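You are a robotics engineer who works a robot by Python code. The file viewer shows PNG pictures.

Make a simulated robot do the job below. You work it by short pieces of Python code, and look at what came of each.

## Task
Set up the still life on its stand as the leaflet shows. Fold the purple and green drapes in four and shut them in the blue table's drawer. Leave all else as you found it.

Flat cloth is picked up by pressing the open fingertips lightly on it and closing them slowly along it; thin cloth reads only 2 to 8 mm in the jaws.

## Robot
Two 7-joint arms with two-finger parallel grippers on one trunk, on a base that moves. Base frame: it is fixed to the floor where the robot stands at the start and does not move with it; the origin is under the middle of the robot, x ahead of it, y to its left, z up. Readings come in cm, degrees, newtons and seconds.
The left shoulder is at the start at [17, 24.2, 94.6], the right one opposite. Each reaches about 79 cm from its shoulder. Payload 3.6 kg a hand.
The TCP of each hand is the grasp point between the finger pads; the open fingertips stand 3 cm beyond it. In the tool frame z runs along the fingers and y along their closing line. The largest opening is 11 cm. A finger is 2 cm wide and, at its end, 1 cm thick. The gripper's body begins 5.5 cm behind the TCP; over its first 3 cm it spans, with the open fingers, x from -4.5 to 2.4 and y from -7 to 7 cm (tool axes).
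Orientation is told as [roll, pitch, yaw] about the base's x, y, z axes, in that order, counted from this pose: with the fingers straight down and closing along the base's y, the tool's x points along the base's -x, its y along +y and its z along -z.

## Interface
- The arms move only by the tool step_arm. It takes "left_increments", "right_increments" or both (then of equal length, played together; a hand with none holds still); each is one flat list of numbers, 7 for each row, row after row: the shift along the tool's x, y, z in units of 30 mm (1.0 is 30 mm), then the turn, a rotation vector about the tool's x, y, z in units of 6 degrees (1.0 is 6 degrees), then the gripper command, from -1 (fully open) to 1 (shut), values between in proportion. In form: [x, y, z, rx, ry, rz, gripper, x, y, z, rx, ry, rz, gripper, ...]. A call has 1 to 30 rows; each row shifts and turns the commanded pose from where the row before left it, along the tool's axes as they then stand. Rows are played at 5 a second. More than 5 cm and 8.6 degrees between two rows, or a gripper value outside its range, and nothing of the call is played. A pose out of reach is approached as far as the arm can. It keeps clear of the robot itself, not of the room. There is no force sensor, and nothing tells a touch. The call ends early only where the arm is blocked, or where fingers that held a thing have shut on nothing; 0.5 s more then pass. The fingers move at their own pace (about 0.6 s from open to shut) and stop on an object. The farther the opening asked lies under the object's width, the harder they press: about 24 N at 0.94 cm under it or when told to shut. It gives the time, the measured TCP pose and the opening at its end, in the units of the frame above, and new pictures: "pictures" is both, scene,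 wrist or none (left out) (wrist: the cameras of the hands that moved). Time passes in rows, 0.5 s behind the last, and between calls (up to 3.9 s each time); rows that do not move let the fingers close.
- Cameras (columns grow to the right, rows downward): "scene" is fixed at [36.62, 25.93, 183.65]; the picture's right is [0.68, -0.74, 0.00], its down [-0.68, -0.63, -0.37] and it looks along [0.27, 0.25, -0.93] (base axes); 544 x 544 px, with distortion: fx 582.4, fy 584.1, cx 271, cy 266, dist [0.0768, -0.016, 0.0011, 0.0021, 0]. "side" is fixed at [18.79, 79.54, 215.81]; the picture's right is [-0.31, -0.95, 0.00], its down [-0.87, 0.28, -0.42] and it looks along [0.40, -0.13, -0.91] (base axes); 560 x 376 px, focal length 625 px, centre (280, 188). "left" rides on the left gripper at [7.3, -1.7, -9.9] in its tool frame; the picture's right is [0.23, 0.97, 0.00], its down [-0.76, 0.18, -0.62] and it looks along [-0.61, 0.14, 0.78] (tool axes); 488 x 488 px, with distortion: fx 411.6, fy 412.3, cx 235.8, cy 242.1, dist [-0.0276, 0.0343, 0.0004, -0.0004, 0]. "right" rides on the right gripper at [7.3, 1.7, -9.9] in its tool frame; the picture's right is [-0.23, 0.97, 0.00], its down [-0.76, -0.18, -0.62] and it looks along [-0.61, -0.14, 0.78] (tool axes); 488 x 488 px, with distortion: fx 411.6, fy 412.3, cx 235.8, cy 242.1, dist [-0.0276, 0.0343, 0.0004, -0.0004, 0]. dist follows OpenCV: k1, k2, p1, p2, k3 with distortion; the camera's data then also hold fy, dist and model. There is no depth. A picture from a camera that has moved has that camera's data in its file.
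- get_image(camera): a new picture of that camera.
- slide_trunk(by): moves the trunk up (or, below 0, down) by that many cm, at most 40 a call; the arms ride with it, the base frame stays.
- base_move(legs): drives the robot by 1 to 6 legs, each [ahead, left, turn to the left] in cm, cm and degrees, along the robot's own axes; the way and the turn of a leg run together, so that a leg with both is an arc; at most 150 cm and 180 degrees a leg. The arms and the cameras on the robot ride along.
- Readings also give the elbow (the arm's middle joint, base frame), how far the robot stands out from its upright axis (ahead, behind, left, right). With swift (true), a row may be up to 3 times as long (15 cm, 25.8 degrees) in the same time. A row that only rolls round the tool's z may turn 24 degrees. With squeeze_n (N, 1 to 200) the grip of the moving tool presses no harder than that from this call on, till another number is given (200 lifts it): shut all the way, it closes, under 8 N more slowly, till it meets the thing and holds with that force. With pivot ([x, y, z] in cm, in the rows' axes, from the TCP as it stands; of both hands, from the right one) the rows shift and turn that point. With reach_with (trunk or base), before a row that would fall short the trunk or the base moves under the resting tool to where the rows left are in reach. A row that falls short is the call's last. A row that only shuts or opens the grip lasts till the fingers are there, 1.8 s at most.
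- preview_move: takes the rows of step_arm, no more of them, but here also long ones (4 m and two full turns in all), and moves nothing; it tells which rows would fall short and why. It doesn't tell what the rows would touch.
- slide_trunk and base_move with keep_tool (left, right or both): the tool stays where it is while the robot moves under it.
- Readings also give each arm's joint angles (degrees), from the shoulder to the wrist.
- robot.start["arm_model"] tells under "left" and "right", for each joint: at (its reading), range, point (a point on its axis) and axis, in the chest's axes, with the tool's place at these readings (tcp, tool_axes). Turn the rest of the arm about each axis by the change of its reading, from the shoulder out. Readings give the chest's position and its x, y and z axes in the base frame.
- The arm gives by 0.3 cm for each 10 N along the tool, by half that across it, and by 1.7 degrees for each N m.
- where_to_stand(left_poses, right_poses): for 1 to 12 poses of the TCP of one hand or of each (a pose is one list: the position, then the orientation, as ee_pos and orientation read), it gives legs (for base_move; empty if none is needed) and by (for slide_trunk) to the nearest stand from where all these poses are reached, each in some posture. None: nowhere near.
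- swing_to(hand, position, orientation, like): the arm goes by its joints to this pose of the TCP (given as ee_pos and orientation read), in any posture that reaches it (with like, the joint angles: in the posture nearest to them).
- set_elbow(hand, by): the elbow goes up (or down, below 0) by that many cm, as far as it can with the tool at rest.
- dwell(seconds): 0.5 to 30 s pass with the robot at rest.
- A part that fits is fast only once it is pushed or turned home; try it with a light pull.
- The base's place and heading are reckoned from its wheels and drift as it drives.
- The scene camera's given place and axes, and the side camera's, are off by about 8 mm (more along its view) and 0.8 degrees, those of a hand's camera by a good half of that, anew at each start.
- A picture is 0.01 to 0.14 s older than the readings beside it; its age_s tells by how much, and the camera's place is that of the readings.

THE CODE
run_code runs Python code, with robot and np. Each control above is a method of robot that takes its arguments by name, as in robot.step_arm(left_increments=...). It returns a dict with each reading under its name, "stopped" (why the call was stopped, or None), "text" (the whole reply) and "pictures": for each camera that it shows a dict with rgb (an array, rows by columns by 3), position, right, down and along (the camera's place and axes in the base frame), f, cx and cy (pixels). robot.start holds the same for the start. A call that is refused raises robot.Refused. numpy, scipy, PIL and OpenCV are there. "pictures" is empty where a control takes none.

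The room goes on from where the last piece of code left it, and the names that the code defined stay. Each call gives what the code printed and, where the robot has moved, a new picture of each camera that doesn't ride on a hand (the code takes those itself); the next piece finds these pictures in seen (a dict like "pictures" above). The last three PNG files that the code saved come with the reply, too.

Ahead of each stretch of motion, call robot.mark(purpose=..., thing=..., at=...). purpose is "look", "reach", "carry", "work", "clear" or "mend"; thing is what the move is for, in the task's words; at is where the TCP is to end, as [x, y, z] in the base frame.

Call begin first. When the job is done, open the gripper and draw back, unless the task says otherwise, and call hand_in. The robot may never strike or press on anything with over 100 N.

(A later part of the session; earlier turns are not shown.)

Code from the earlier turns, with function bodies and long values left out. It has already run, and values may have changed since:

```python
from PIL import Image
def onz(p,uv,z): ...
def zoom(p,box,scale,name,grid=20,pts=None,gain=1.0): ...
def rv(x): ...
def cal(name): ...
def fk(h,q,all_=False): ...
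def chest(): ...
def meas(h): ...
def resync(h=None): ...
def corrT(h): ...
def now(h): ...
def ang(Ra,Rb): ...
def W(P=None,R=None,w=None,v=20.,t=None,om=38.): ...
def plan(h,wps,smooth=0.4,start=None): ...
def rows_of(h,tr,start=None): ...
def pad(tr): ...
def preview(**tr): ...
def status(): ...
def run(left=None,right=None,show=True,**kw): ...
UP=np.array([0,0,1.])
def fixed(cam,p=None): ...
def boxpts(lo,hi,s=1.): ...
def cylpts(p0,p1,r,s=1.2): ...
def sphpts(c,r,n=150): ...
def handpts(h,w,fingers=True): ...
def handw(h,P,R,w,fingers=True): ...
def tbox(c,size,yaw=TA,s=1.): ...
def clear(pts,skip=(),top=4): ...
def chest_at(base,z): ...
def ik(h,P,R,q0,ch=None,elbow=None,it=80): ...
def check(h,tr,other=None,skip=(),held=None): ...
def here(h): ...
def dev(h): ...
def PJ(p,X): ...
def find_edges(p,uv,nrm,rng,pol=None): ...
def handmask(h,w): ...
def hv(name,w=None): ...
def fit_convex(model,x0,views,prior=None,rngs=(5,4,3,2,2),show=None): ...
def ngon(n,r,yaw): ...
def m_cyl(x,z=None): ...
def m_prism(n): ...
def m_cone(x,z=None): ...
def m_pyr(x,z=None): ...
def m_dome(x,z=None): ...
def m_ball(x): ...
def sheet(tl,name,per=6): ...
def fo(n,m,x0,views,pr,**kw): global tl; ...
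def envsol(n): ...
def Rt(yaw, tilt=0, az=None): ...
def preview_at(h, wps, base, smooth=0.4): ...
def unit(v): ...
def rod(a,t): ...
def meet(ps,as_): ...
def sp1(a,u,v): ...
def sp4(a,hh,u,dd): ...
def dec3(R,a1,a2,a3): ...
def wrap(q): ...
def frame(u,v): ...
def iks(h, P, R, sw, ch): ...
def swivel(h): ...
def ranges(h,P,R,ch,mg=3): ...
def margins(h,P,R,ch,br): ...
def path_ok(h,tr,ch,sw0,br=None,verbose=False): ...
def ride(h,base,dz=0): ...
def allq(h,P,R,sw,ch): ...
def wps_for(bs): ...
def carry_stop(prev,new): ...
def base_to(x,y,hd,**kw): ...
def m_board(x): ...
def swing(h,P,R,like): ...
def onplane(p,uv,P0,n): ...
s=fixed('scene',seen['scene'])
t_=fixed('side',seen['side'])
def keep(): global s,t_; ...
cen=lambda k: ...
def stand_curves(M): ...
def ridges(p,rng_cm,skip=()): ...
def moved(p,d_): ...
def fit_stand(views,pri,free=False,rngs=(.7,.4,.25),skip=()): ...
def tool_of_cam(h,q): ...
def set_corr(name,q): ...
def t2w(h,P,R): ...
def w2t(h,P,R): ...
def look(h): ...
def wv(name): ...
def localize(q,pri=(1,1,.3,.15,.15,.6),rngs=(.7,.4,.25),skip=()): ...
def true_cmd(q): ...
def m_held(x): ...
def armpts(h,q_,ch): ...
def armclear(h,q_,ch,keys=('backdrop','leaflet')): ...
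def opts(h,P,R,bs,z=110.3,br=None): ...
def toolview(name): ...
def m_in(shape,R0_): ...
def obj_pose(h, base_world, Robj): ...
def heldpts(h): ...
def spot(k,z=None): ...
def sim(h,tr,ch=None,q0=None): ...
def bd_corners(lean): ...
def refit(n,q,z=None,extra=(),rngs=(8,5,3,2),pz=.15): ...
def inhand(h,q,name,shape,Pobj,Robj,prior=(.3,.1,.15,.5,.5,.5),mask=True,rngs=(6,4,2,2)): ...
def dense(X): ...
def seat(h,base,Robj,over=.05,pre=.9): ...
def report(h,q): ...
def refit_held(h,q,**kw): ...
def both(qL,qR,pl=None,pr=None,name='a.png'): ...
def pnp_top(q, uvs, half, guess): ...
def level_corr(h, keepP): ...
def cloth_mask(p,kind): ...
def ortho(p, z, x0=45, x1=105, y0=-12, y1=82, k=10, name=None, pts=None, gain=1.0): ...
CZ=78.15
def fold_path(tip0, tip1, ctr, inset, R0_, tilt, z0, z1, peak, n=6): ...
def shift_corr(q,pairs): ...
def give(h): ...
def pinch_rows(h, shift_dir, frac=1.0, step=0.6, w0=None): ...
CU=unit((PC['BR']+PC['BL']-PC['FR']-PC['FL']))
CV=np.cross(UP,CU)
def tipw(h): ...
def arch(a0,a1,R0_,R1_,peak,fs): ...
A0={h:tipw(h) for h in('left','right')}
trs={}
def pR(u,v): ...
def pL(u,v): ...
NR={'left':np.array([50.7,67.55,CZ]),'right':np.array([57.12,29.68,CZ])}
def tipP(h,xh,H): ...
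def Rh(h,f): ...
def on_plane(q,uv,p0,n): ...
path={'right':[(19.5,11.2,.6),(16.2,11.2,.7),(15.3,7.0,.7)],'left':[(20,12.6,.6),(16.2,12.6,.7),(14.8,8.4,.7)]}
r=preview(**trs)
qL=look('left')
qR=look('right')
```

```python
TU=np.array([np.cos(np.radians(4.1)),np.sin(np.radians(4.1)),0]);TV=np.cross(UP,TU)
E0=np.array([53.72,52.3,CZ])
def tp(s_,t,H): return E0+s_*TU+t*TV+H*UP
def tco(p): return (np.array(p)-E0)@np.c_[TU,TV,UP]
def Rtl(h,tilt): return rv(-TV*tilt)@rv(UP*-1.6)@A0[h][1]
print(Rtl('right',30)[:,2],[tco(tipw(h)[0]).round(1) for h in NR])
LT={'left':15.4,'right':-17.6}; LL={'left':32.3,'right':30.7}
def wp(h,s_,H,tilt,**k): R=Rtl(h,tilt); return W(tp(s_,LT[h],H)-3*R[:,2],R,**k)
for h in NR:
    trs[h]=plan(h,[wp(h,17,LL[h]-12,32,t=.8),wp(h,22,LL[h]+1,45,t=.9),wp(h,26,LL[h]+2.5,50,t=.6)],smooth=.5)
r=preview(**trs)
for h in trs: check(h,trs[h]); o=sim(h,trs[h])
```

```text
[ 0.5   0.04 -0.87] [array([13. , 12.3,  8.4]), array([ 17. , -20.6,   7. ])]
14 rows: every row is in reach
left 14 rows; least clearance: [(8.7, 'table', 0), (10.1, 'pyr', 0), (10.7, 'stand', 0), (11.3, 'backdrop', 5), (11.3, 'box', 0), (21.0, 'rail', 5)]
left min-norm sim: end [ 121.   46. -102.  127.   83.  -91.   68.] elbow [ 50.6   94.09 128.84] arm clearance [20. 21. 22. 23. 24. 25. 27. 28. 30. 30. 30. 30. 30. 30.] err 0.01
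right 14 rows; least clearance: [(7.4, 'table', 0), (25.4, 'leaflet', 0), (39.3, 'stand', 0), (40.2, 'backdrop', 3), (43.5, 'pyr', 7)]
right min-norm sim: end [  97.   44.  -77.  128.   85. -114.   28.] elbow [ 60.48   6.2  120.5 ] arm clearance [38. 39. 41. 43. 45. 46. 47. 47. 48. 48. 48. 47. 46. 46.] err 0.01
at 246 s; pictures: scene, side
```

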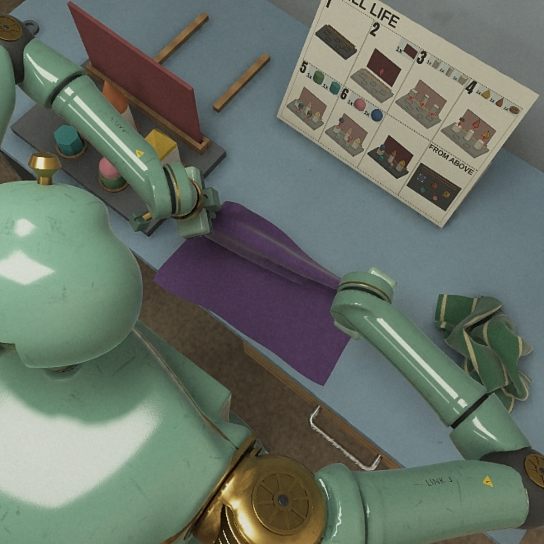

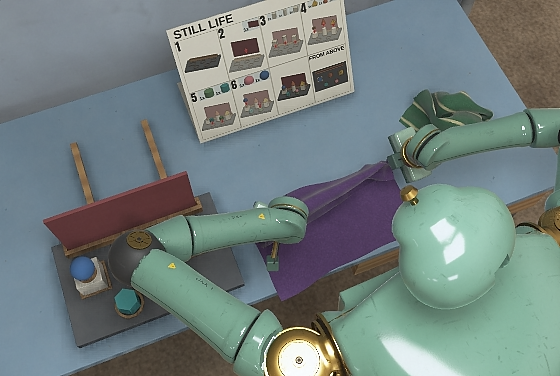

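```python
robot.mark(purpose='work',thing='purple drape',at=[float(x) for x in trs['left'][-1][0]])
run(**trs)
keep();qL=look('left');qR=look('right');both(qL,qR)
Image.fromarray(np.hstack([zoom(s,(160,60,460,360),2.5,None,grid=0,gain=1.6),zoom(t_,(200,20,500,320),2.5,None,grid=0,gain=1.4)])).save('c.png')
```

```text
left world [ 76.23  69.32 115.03] [ 39.9 -33.  -52.8] meas-cmd [-0.03 -0.03  0.15] [ 0.2  0.1 -0.1] w 0.18 q [121.0, 46.3, -101.7, 127.2, 83.1, -91.4, 67.9] elb [50.6, 94.09, 128.89]
right world [ 78.63  36.44 113.21] [-49.9   0.2  94. ] meas-cmd [ 0.01 -0.   -0.06] [-0.3  0.  -0. ] w 0.18 q [98.4, 43.7, -78.9, 127.8, 85.2, -113.7, 28.1] elb [60.41, 6.09, 121.0]
t 249.2 base [25.93, 47.14, 4.7] chest [30.53, 47.53, 120.33]
at 251 s; pictures: scene, side, a.png, c.png
```

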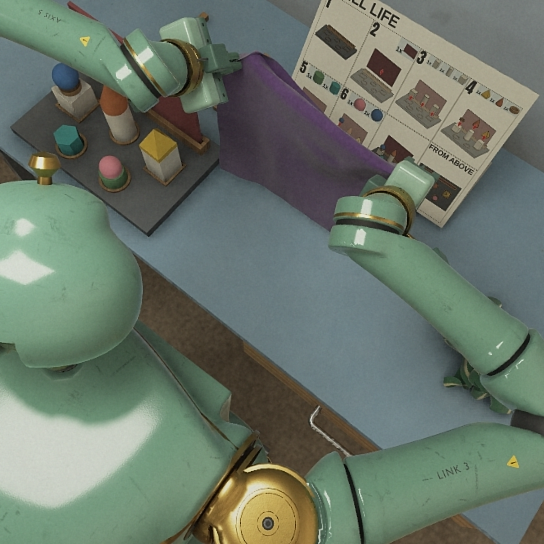

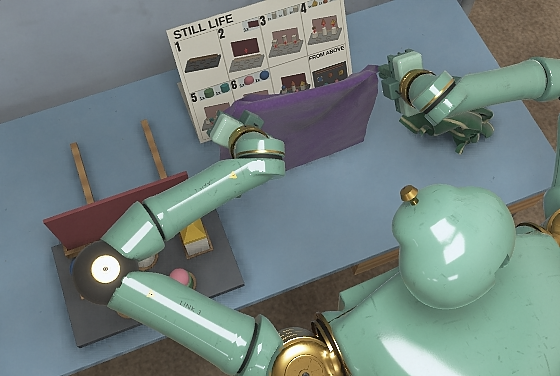

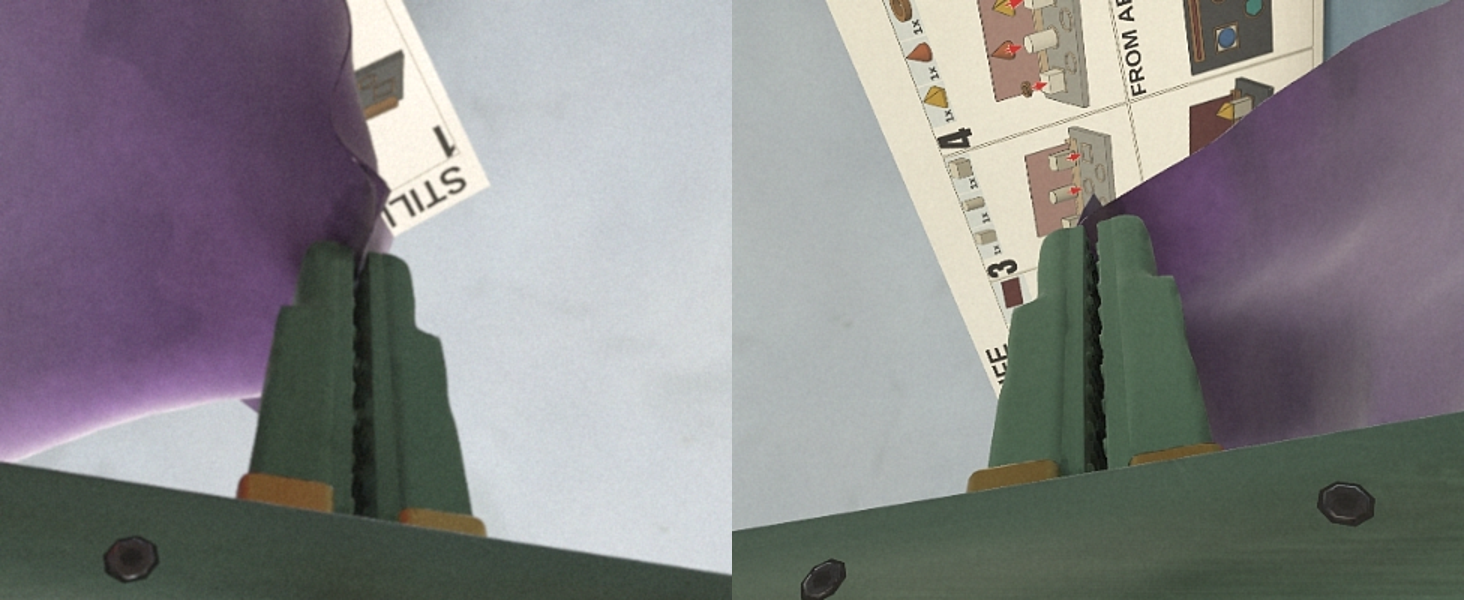

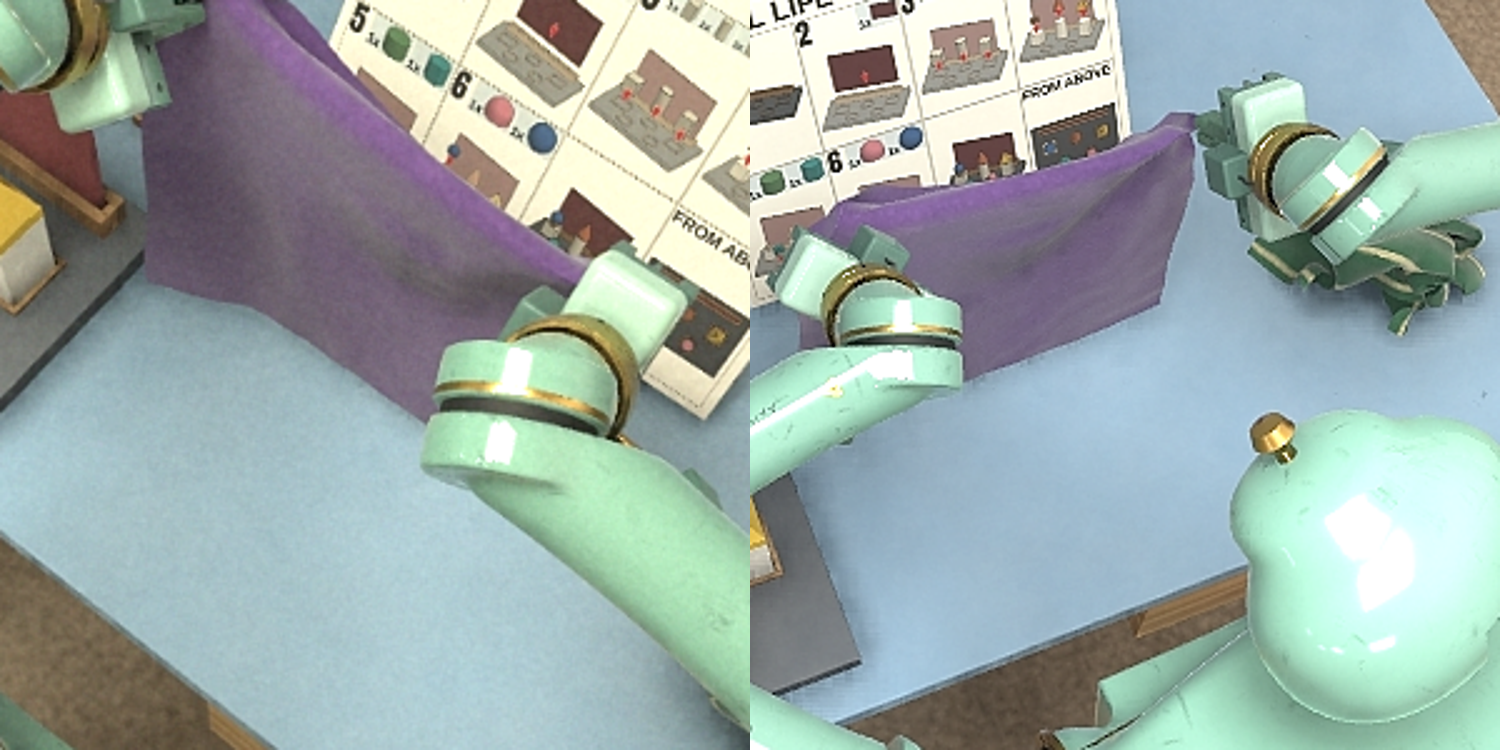

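```python
keep()
Image.fromarray(np.hstack([zoom(s,(160,60,460,360),2.5,None,grid=0,gain=1.6),zoom(t_,(200,20,500,320),2.5,None,grid=0,gain=1.4)])).save('c.png')
sc=lambda u,v:(160+u/2.5,60+v/2.5); sd=lambda u,v:(200+(u-750)/2.5,20+v/2.5)
for q,uv in ((s,sc(146,280)),(s,sc(250,308)),(s,sc(330,360)),(s,sc(428,424)),(t_,sd(1160,303)),(t_,sd(1060,340)),(t_,sd(966,382))):
    print([tco(onz(q,uv,CZ+H)).round(1).tolist() for H in (0,2,4)])
ortho(s,CZ,55,100,25,80,14,'a.png',gain=1.4);ortho(t_,CZ,55,100,25,80,14,'b.png',gain=1.3)
```

```text
[[23.9, 20.0, 0.0], [23.1, 19.1, 2.0], [22.3, 18.3, 4.0]]
[[27.2, 11.6, 0.0], [26.4, 10.9, 2.0], [25.5, 10.2, 4.0]]
[[27.6, 3.6, 0.0], [26.7, 3.0, 2.0], [25.8, 2.5, 4.0]]
[[27.9, -6.0, 0.0], [27.0, -6.4, 2.0], [26.1, -6.8, 4.0]]
[[27.6, -19.1, 0.0], [26.7, -18.4, 2.0], [25.8, -17.7, 4.0]]
[[27.5, -8.2, 0.0], [26.6, -7.6, 2.0], [25.7, -7.1, 4.0]]
[[26.6, 2.2, 0.0], [25.7, 2.6, 2.0], [24.9, 3.0, 4.0]]
at 251 s; pictures: c.png, a.png, b.png
```

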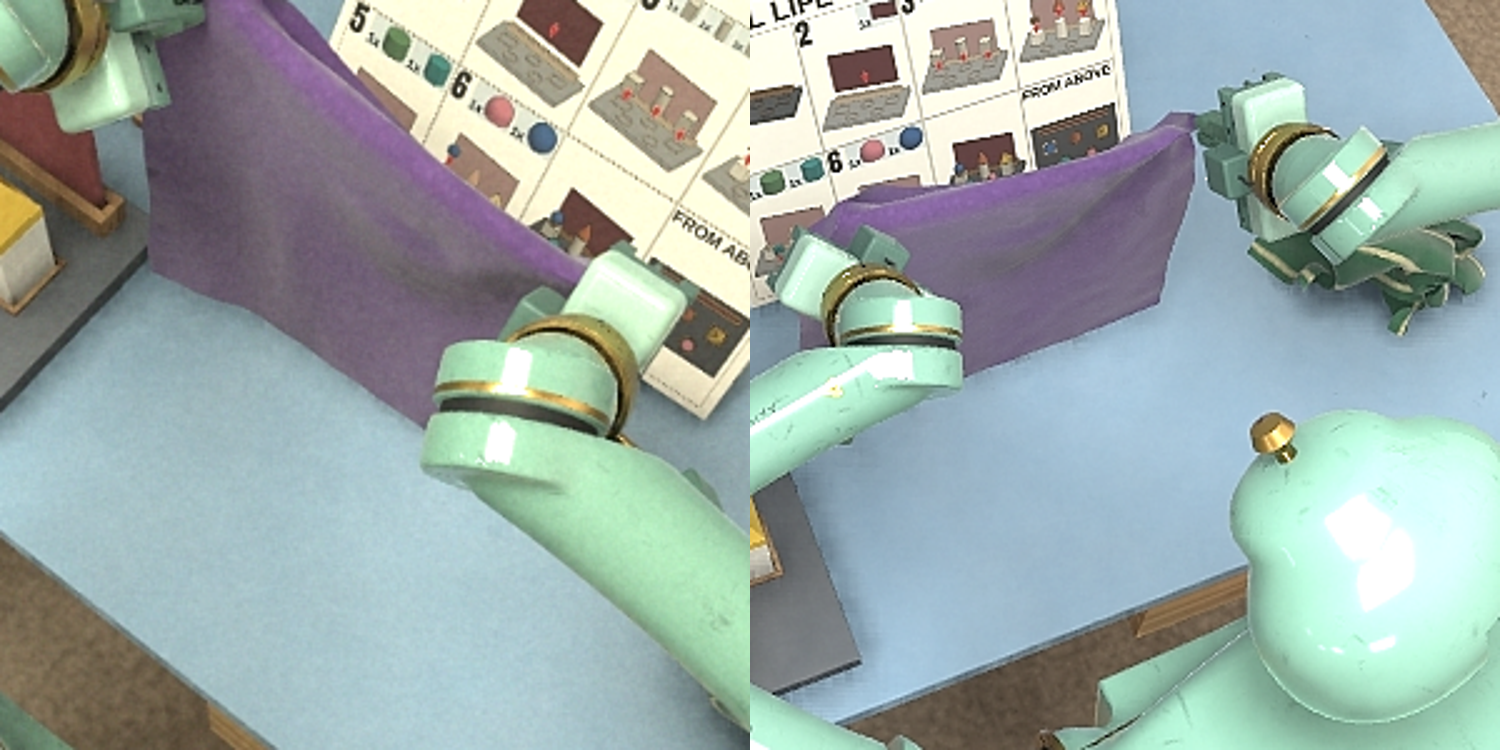

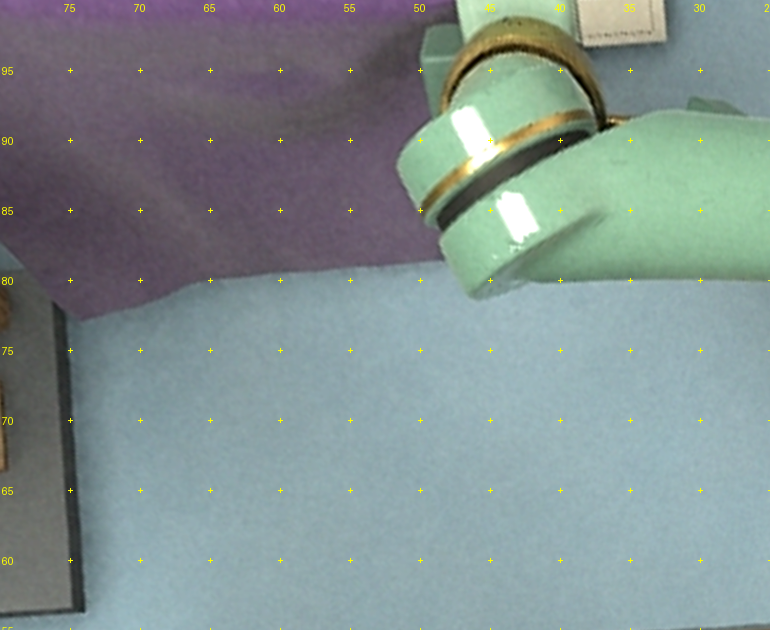

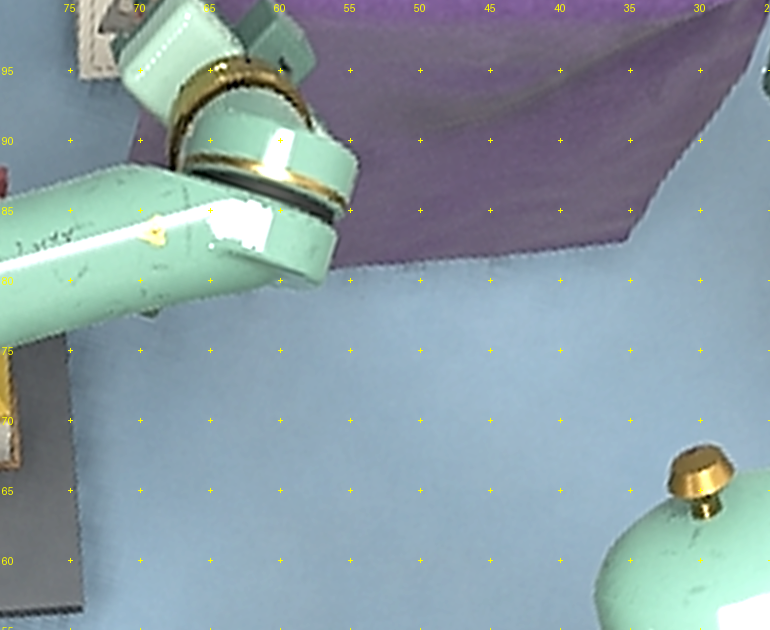

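```python
for tl in (25,15,5):
    for h in NR:
        trs[h]=plan(h,[wp(h,23.8,LL[h]+.5,45,t=.4),wp(h,18.5,LL[h]-3,38,t=.6),wp(h,4.5,LL[h]-16.8,tl,t=1.5)],smooth=.4)
    print('tilt',tl); r=preview(**trs)
    for h in trs: o=sim(h,trs[h]); print(np.abs(np.array([a[0] for a in o])).max(0).round())
print([j['range'] for j in robot.start['arm_model']['right']['joints']] if 'joints' in robot.start['arm_model']['right'] else robot.start['arm_model']['right'])
```

```text
tilt 25
15 rows: left hand would fall short: row 9, 10, 11, 12, 13, 14 (row 9: joint 4 at its end (1 is at the shoulder); short by 1.0 cm and 0.0 degrees; the last pose is in reach with the trunk moved by 10.0 cm; with reach_with the robot looks for a place from which the rows are in reach)
right hand would fall short: row 9, 10, 11, 12, 13, 14 (row 9: joint 4 at its end (1 is at the shoulder); short by 0.5 cm and 0.0 degrees; the last pose is in reach with the trunk moved by 10.0 cm; with reach_with the robot looks for a place from which the rows are in reach)
left min-norm sim: end [ 106.   47. -120.  143.   78. -101.   99.] elbow [ 51.74  94.69 122.03] arm clearance [30. 30. 30. 30. 30. 30. 30. 30. 29. 28. 27. 26. 25. 25. 24.] err 8.38
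[121.  49. 120. 143.  92. 101.  99.]
right min-norm sim: end [  84.   44. -101.  143.   86. -123.   63.] elbow [ 59.52   6.01 113.62] arm clearance [46. 46. 47. 47. 48. 49. 49. 50. 49. 49. 48. 48. 47. 47. 47.] err 6.21
[ 99.  46. 101. 143.  97. 123.  63.]
tilt 15
15 rows: left hand would fall short: row 11, 12, 13, 14 (row 11: joint 4 at its end (1 is at the shoulder); short by 2.5 cm and 3.0 degrees; the last pose is in reach with the trunk moved by 5.0 cm; with reach_with the robot looks for a place from which the rows are in reach)
right hand would fall short: row 11, 12, 13, 15 (row 11: joint 4 at its end (1 is at the shoulder); short by 1.3 cm and 1.0 degrees; the last pose is in reach with the trunk moved by 5.0 cm; with reach_with the robot looks for a place from which the rows are in reach)
left min-norm sim: end [ 108.   47. -116.  143.   91.  -93.   87.] elbow [ 51.61  94.7  122.99] arm clearance [30. 30. 30. 30. 30. 30. 30. 29. 29. 28. 28. 27. 26. 25. 25.] err 3.92
[121.  48. 116. 143.  94.  95.  87.]
right min-norm sim: end [  85.   45.  -95.  143.   96. -115.   52.] elbow [ 59.37   5.49 114.53] arm clearance [46. 46. 47. 47. 48. 49. 49. 49. 49. 49. 49. 48. 48. 48. 48.] err 2.7
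[ 99.  46.  95. 143. 100. 118.  52.]
tilt 5
15 rows: every row is in reach
left min-norm sim: end [ 109.   47. -114.  142.  104.  -89.   76.] elbow [ 51.67  94.59 123.49] arm clearance [30. 30. 30. 30. 30. 30. 30. 29. 29. 28. 28. 27. 26. 26. 25.] err 0.01
[121.  48. 114. 142. 104.  94.  76.]
right min-norm sim: end [  86.   46.  -92.  141.  107. -110.   42.] elbow [ 59.3    5.24 115.05] arm clearance [46. 46. 47. 47. 48. 49. 49. 49. 49. 49. 48. 48. 48. 47. 47.] err 0.01
[ 99.  46.  92. 141. 107. 117.  43.]
{'at': [123.3, 26.51, -80.12, 115.22, -119.9, 122.79, -132.2], 'range': [[-66.0, 170.0], [-23.0, 147.0], [-147.0, 147.0], [2.0, 144.0], [-164.0, 164.0], [-164.0, 164.0], [-172.0, 172.0]], 'point': [[1.92, -17.38, 0.0], [1.92, -24.18, 0.0], [8.92, -28.36, 4.6], [26.04, -35.54, 16.47], [27.69, -26.52, 19.52], [26.29, -7.18, 22.24], [28.62, -7.18, 17.26]], 'axis': [[0.0001, -1.0, -0.0001], [0.5496, 0.0001, -0.8354], [0.7476, -0.4464, 0.4918], [-0.6054, -0.1536, 0.7809], [-0.0715, 0.9877, 0.1388], [-0.3695, 0.5815, -0.7248], [0.4235, 0.0001, -0.9059]], 'slides': [False, False, False, False, False, False, False], 'tcp': [34.34, -7.17, 5.03], 'tool_axes': [[-0.9059, -0.0003, -0.4235], [-0.0004, 1.0, -0.0001], [0.4235, 0.0001, -0.9059]]}
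at 251 s; pictures: scene, side
```

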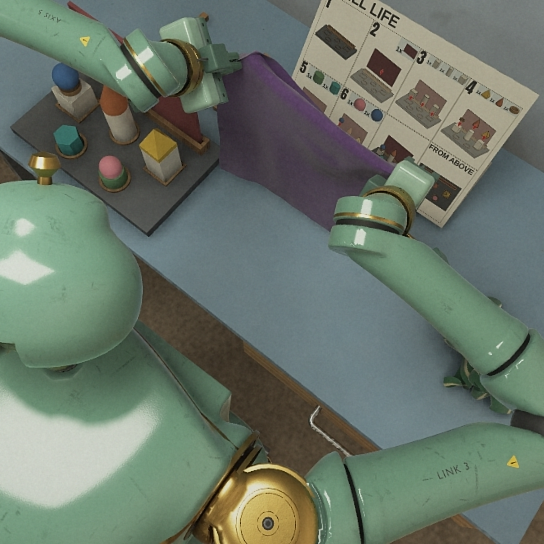

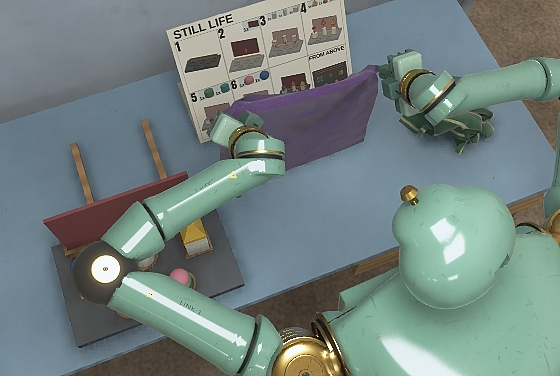

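```python
for h in NR:
    trs[h]=plan(h,[wp(h,23.8,LL[h]+.5,42,t=.4),wp(h,18.5,LL[h]-3,30,t=.6),wp(h,4.8,LL[h]-16.5,0,t=1.5)],smooth=.4)
r=preview(**trs)
for h in trs: check(h,trs[h]); o=sim(h,trs[h])
if 'every row' in r['text']:
    robot.mark(purpose='work',thing='purple drape',at=[float(x) for x in trs['left'][-1][0]])
    run(**trs)
keep();qL=look('left');qR=look('right');both(qL,qR)
ortho(s,CZ,45,100,25,80,14,'b.png',gain=1.4);ortho(t_,CZ,45,100,25,80,14,'c.png',gain=1.3)
```

```text
15 rows: every row is in reach
left 15 rows; least clearance: [(13.6, 'backdrop', 5), (14.1, 'pyr', 11), (14.7, 'box', 12), (15.0, 'stand', 14), (25.6, 'cone', 6)]
left min-norm sim: end [ 110.   47. -113.  137.  111.  -88.   70.] elbow [ 51.82  94.39 123.84] arm clearance [30. 30. 30. 30. 30. 30. 29. 29. 28. 27. 27. 26. 25. 24. 24.] err 0.01
right 15 rows; least clearance: [(14.3, 'table', 14), (28.6, 'leaflet', 0), (40.1, 'stand', 14), (40.5, 'backdrop', 11), (44.7, 'pyr', 6)]
right min-norm sim: end [  87.   46.  -91.  137.  113. -109.   38.] elbow [ 59.42   5.28 115.5 ] arm clearance [46. 46. 46. 47. 47. 47. 47. 47. 47. 47. 46. 46. 46. 45. 45.] err 0.01
left world [57.37 67.96 97.04] [  0.1   0.  -40.5] meas-cmd [-0.03 -0.04  0.09] [ 0.1 -0.1 -0.2] w 0.18 q [109.6, 46.6, -112.7, 137.6, 111.3, -88.9, 69.9] elb [51.79, 94.4, 123.81]
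right world [59.77 35.05 95.28] [ 0.2  0.1 94. ] meas-cmd [ 0.   -0.04 -0.07] [-0.2  0.1 -0. ] w 0.18 q [86.8, 45.6, -91.1, 136.7, 113.5, -109.0, 37.8] elb [59.52, 5.31, 115.49]
t 253.9 base [25.93, 47.14, 4.7] chest [30.53, 47.5, 120.29]
at 254 s; pictures: scene, side, a.png, b.png, c.png
```

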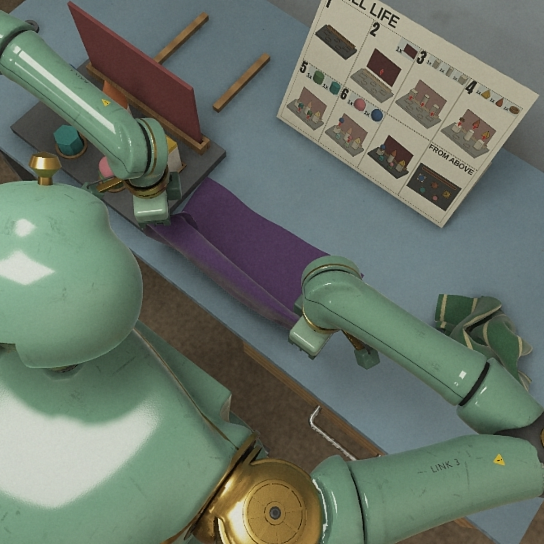

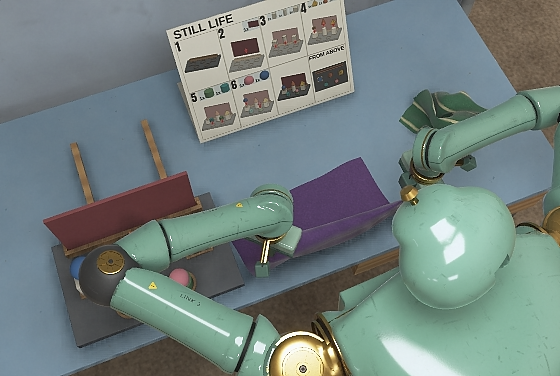

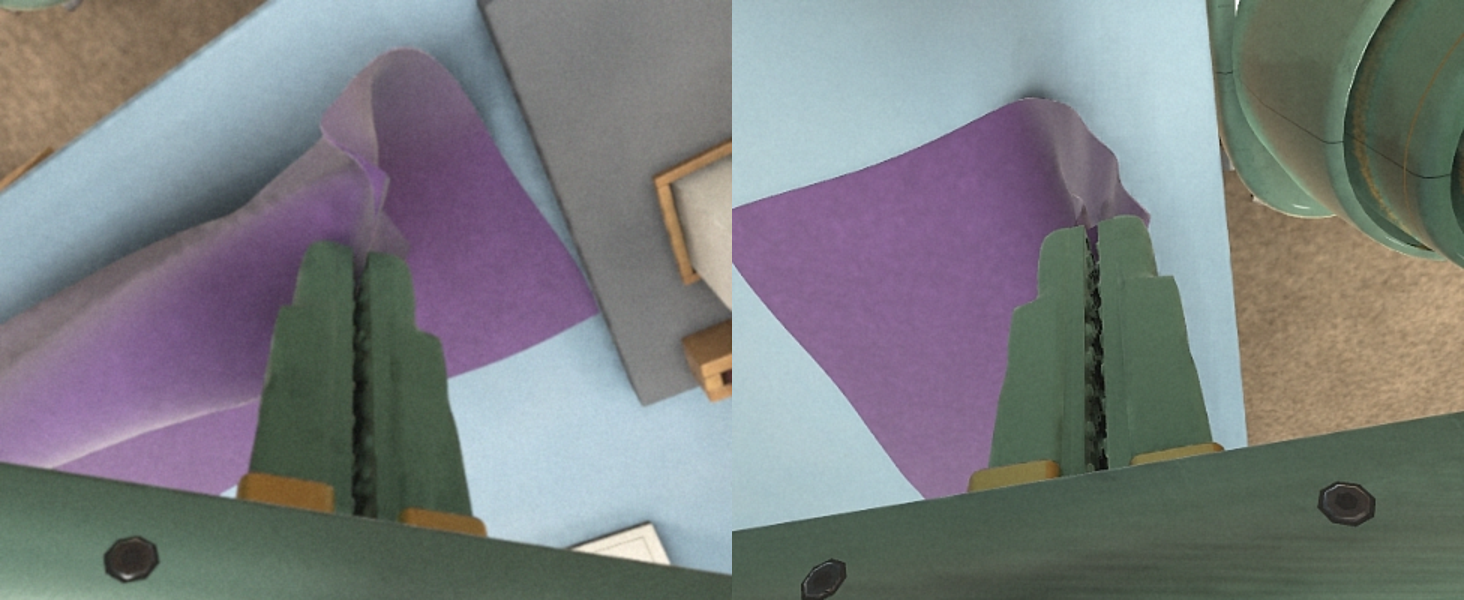

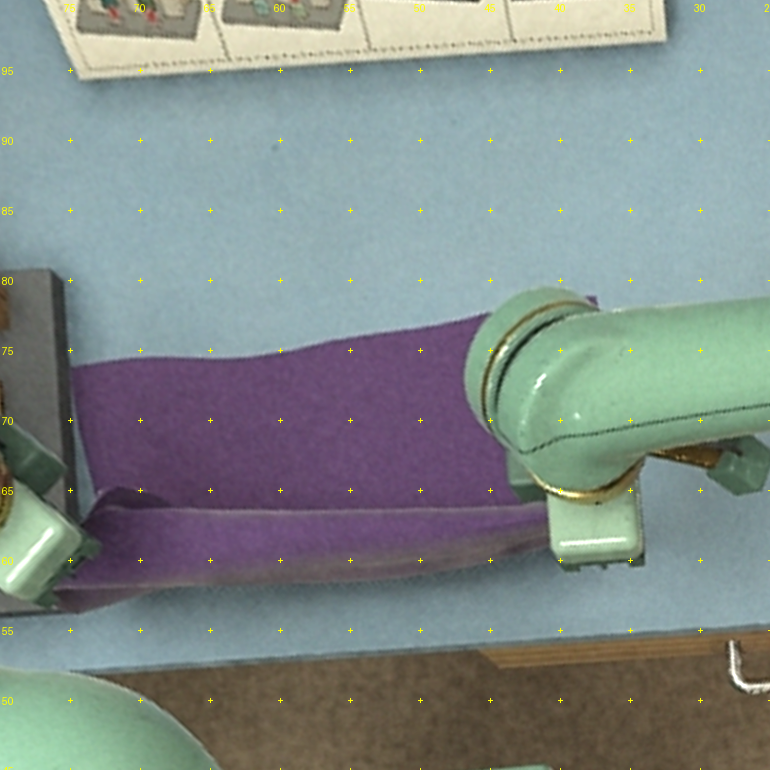

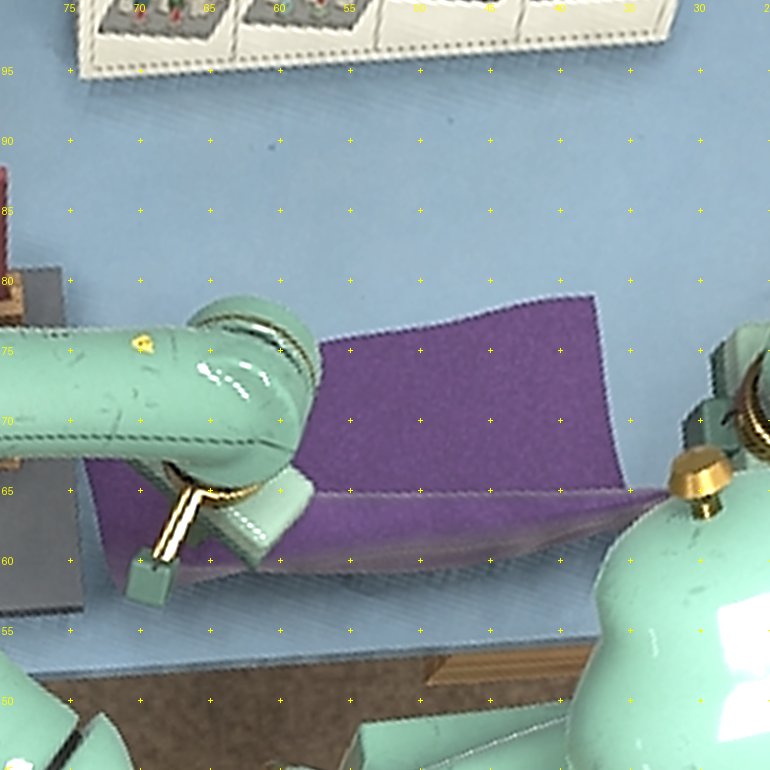

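```python
o2=lambda u,v:np.array([100-v/14,80-u/14,CZ])
print('scene FL,FR',tco(o2(73,367)).round(1),tco(o2(597,297)).round(1),'side FR',tco(o2(594,296)).round(1),'side edge R',tco(o2(622,485)).round(1),'L',tco(o2(100,490)).round(1),tco(o2(115,575)).round(1))
print('far edge',[tco(o2(*p)).round(1)[:2].tolist() for p in ((170,356),(260,355),(350,338),(470,318),(530,301))])
for uv in ((600,315),(530,200),(450,75),(405,48),(450,378)): print('L',tco(onz(qL,pL(*uv),CZ)).round(1))
for uv in ((733,207),(880,165),(1000,105),(1035,98),(733,262),(925,498)): print('R',tco(onz(qR,pR(*uv),CZ)).round(1))
SE={'left':21.5,'right':24.0}
def wq(h,xh,H,t_lat,tilt=0,**k): R=Rtl(h,tilt); return W(tp(SE[h]-xh,t_lat,H)-3*R[:,2],R,**k)
pa={'right':[(19.6,11.1,-17.5),(16.9,10.8,-17.3),(13,6.6,-16.8)],'left':[(19.2,12.8,15.3),(16.5,12.5,15.6),(12,7.4,16.1)]}
for h in NR: trs[h]=plan(h,[wq(h,*p,t=t) for p,t in zip(pa[h],(.6,.5,.7))],smooth=.25)
r=preview(**trs)
for h in trs: check(h,trs[h]); o=sim(h,trs[h])
R=Rtl('left',0);check('left',[(*w2t('left',tp(16.6,16.7,.3)-3*R[:,2],R),5.)])
```

```text
scene FL,FR [21.6 21.   0. ] [ 23.9 -16.7   0. ] side FR [ 24.  -16.5   0. ] side edge R [ 10.4 -17.5   0. ] L [12.7 19.7  0. ] [ 6.6 19.1  0. ]
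far edge [[21.9, 14.0], [21.5, 7.6], [22.3, 1.1], [23.1, -7.5], [24.0, -11.9]]
L [21.8 21.3  0. ]
L [13.4 20.3  0. ]
L [ 6.3 19.4  0. ]
L [ 4.4 18.3  0. ]
L [21.7 12.1  0. ]
R [ 22.  -16.6   0. ]
R [ 14.5 -16.8   0. ]
R [  8.5 -18.    0. ]
R [  7.  -17.9   0. ]
R [ 23.6 -14.1   0. ]
R [21.5  4.9  0. ]
11 rows: every row is in reach
left 11 rows; least clearance: [(6.2, 'pyr', 10), (7.1, 'stand', 10), (7.5, 'table', 10), (7.6, 'box', 10), (15.1, 'backdrop', 0)]
left min-norm sim: end [  96.   44. -114.  123.   98.  -82.   59.] elbow [ 53.02  93.41 118.24] arm clearance [24. 24. 24. 24. 23. 22. 21. 20. 18. 17. 16.] err 0.02
right 11 rows; least clearance: [(6.7, 'table', 10), (28.2, 'leaflet', 10), (36.3, 'stand', 10), (38.4, 'backdrop', 10), (40.0, 'pyr', 4)]
right min-norm sim: end [  75.   41.  -90.  119.  101. -103.   22.] elbow [ 59.37   7.26 110.41] arm clearance [45. 45. 45. 44. 43. 42. 41. 40. 38. 37. 36.] err 0.02
left 1 rows; least clearance: [(0.5, 'table', 0), (1.5, 'stand', 0), (2.5, 'pyr', 0), (2.6, 'box', 0)]
at 254 s; pictures: scene, side
```

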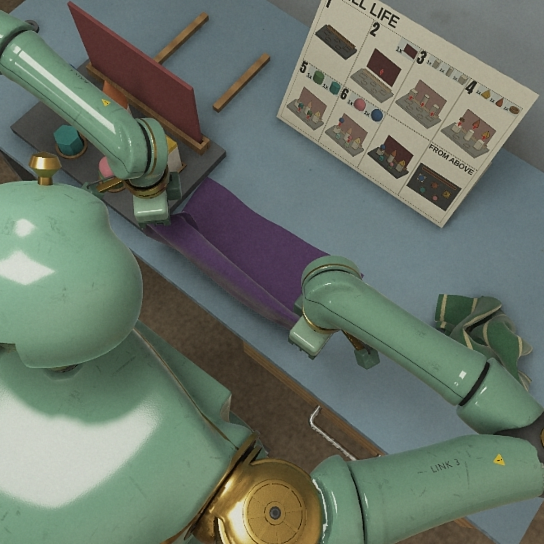

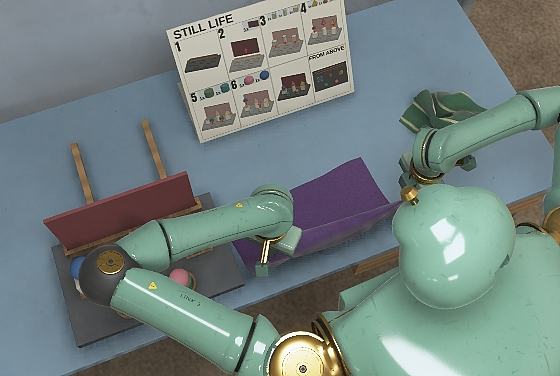

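```python
robot.mark(purpose='work',thing='purple drape',at=[float(x) for x in trs['left'][-1][0]])
run(**trs)
keep();qL=look('left');qR=look('right');both(qL,qR)
ortho(s,CZ,45,100,25,80,14,'b.png',gain=1.4);ortho(t_,CZ,45,100,25,80,14,'c.png',gain=1.3)
```

```text
left world [62.   69.06 88.67] [  0.1  -0.1 -40.4] meas-cmd [-0.04  0.02  0.12] [ 0.  -0.1 -0.1] w 0.18 q [96.4, 44.2, -114.3, 123.2, 98.3, -82.5, 59.5] elb [53.0, 93.5, 118.28]
right world [65.99 36.31 87.69] [ 0.1  0.1 94. ] meas-cmd [ 0.1  -0.03 -0.06] [-0.1  0.  -0. ] w 0.18 q [76.0, 41.0, -90.6, 118.5, 100.6, -102.8, 22.1] elb [59.5, 7.3, 110.62]
t 256.8 base [25.93, 47.14, 4.7] chest [30.53, 47.52, 120.29]
at 257 s; pictures: scene, side, a.png, b.png, c.png
```

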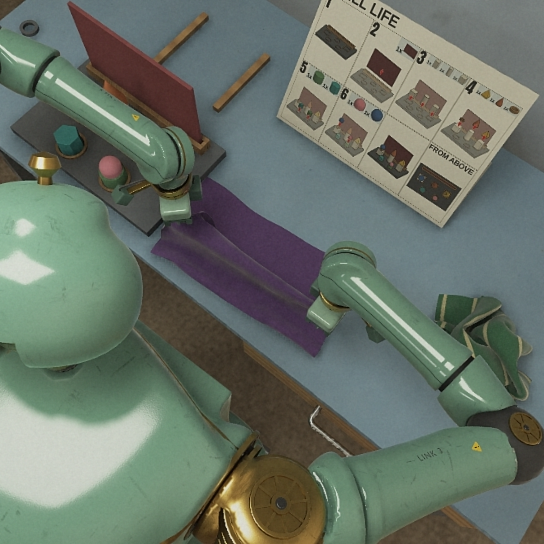

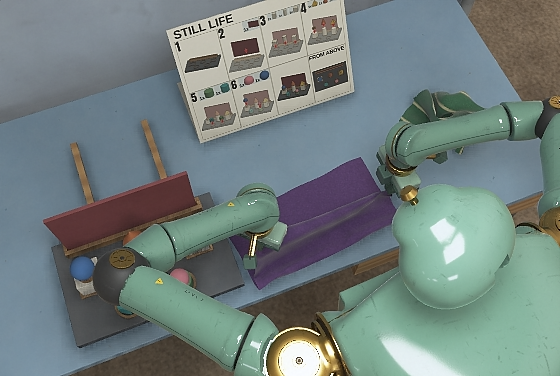

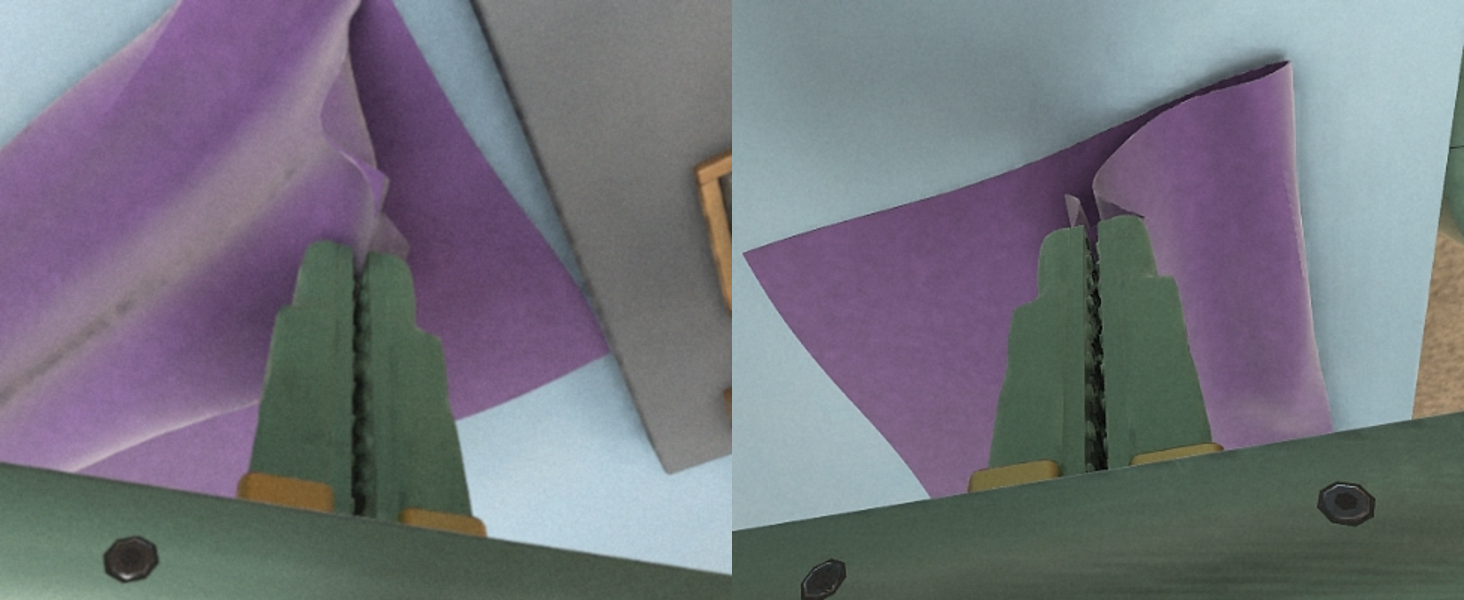

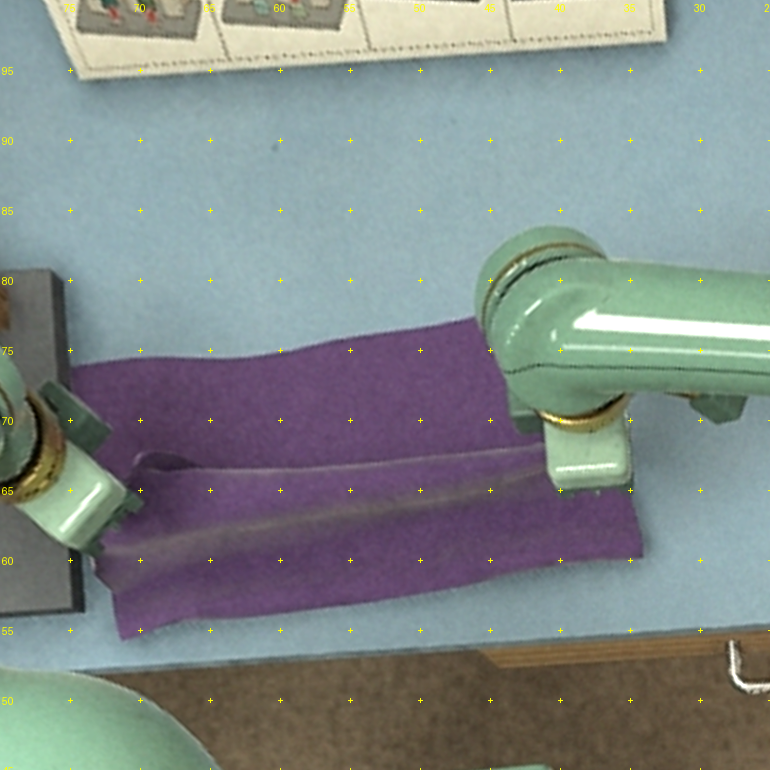

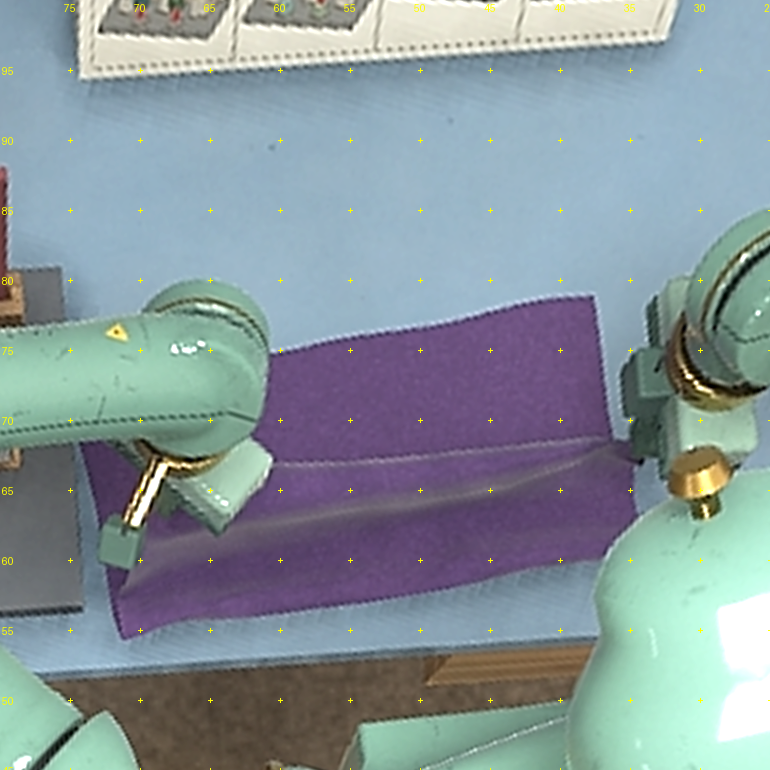

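```python
pa={'right':[(9.2,4.2,-16.5),(7.2,2.6,-16.3)],'left':[(8.0,4.6,16.3),(5.6,2.6,16.4)]}
for h in NR: trs[h]=plan(h,[wq(h,*p,t=t) for p,t in zip(pa[h],(.45,.35))],smooth=.25)
r=preview(**trs)
for h in trs: check(h,trs[h]); o=sim(h,trs[h])
robot.mark(purpose='work',thing='purple drape',at=[float(x) for x in trs['left'][-1][0]])
run(**trs)
keep();qL=look('left');qR=look('right');both(qL,qR)
ortho(s,CZ,45,100,25,80,14,'b.png',gain=1.7);ortho(t_,CZ,45,100,25,80,14,'c.png',gain=1.5)
```

```text
6 rows: every row is in reach
left 6 rows; least clearance: [(2.8, 'table', 5), (2.9, 'pyr', 5), (3.4, 'box', 5), (3.8, 'stand', 5)]
left min-norm sim: end [  89.   38. -112.  104.   98.  -77.   46.] elbow [ 54.72  91.   115.22] arm clearance [15. 14. 12. 11. 10. 10.] err 0.01
right 6 rows; least clearance: [(2.8, 'table', 5), (21.3, 'leaflet', 5), (34.6, 'stand', 5), (36.9, 'rail', 5), (37.6, 'backdrop', 2)]
right min-norm sim: end [ 72.  35. -88. 102.  97. -98.   9.] elbow [ 60.12   9.99 108.37] arm clearance [36. 34. 33. 31. 30. 30.] err 0.01
left world [68.44 69.72 83.87] [  0.1  -0.2 -40.4] meas-cmd [ 0.03 -0.08  0.12] [-0.1 -0.2 -0.1] w 0.18 q [89.5, 38.4, -112.0, 104.4, 97.7, -77.5, 46.0] elb [54.72, 91.1, 115.3]
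right world [71.71 37.17 83.69] [ 0.2  0.1 94. ] meas-cmd [ 0.07 -0.07 -0.06] [-0.2  0.1 -0. ] w 0.18 q [72.2, 35.3, -88.4, 101.5, 96.8, -98.0, 9.1] elb [60.09, 10.01, 108.4]
t 258.7 base [25.93, 47.14, 4.7] chest [30.54, 47.52, 120.29]
at 259 s; pictures: scene, side, a.png, b.png, c.png
```

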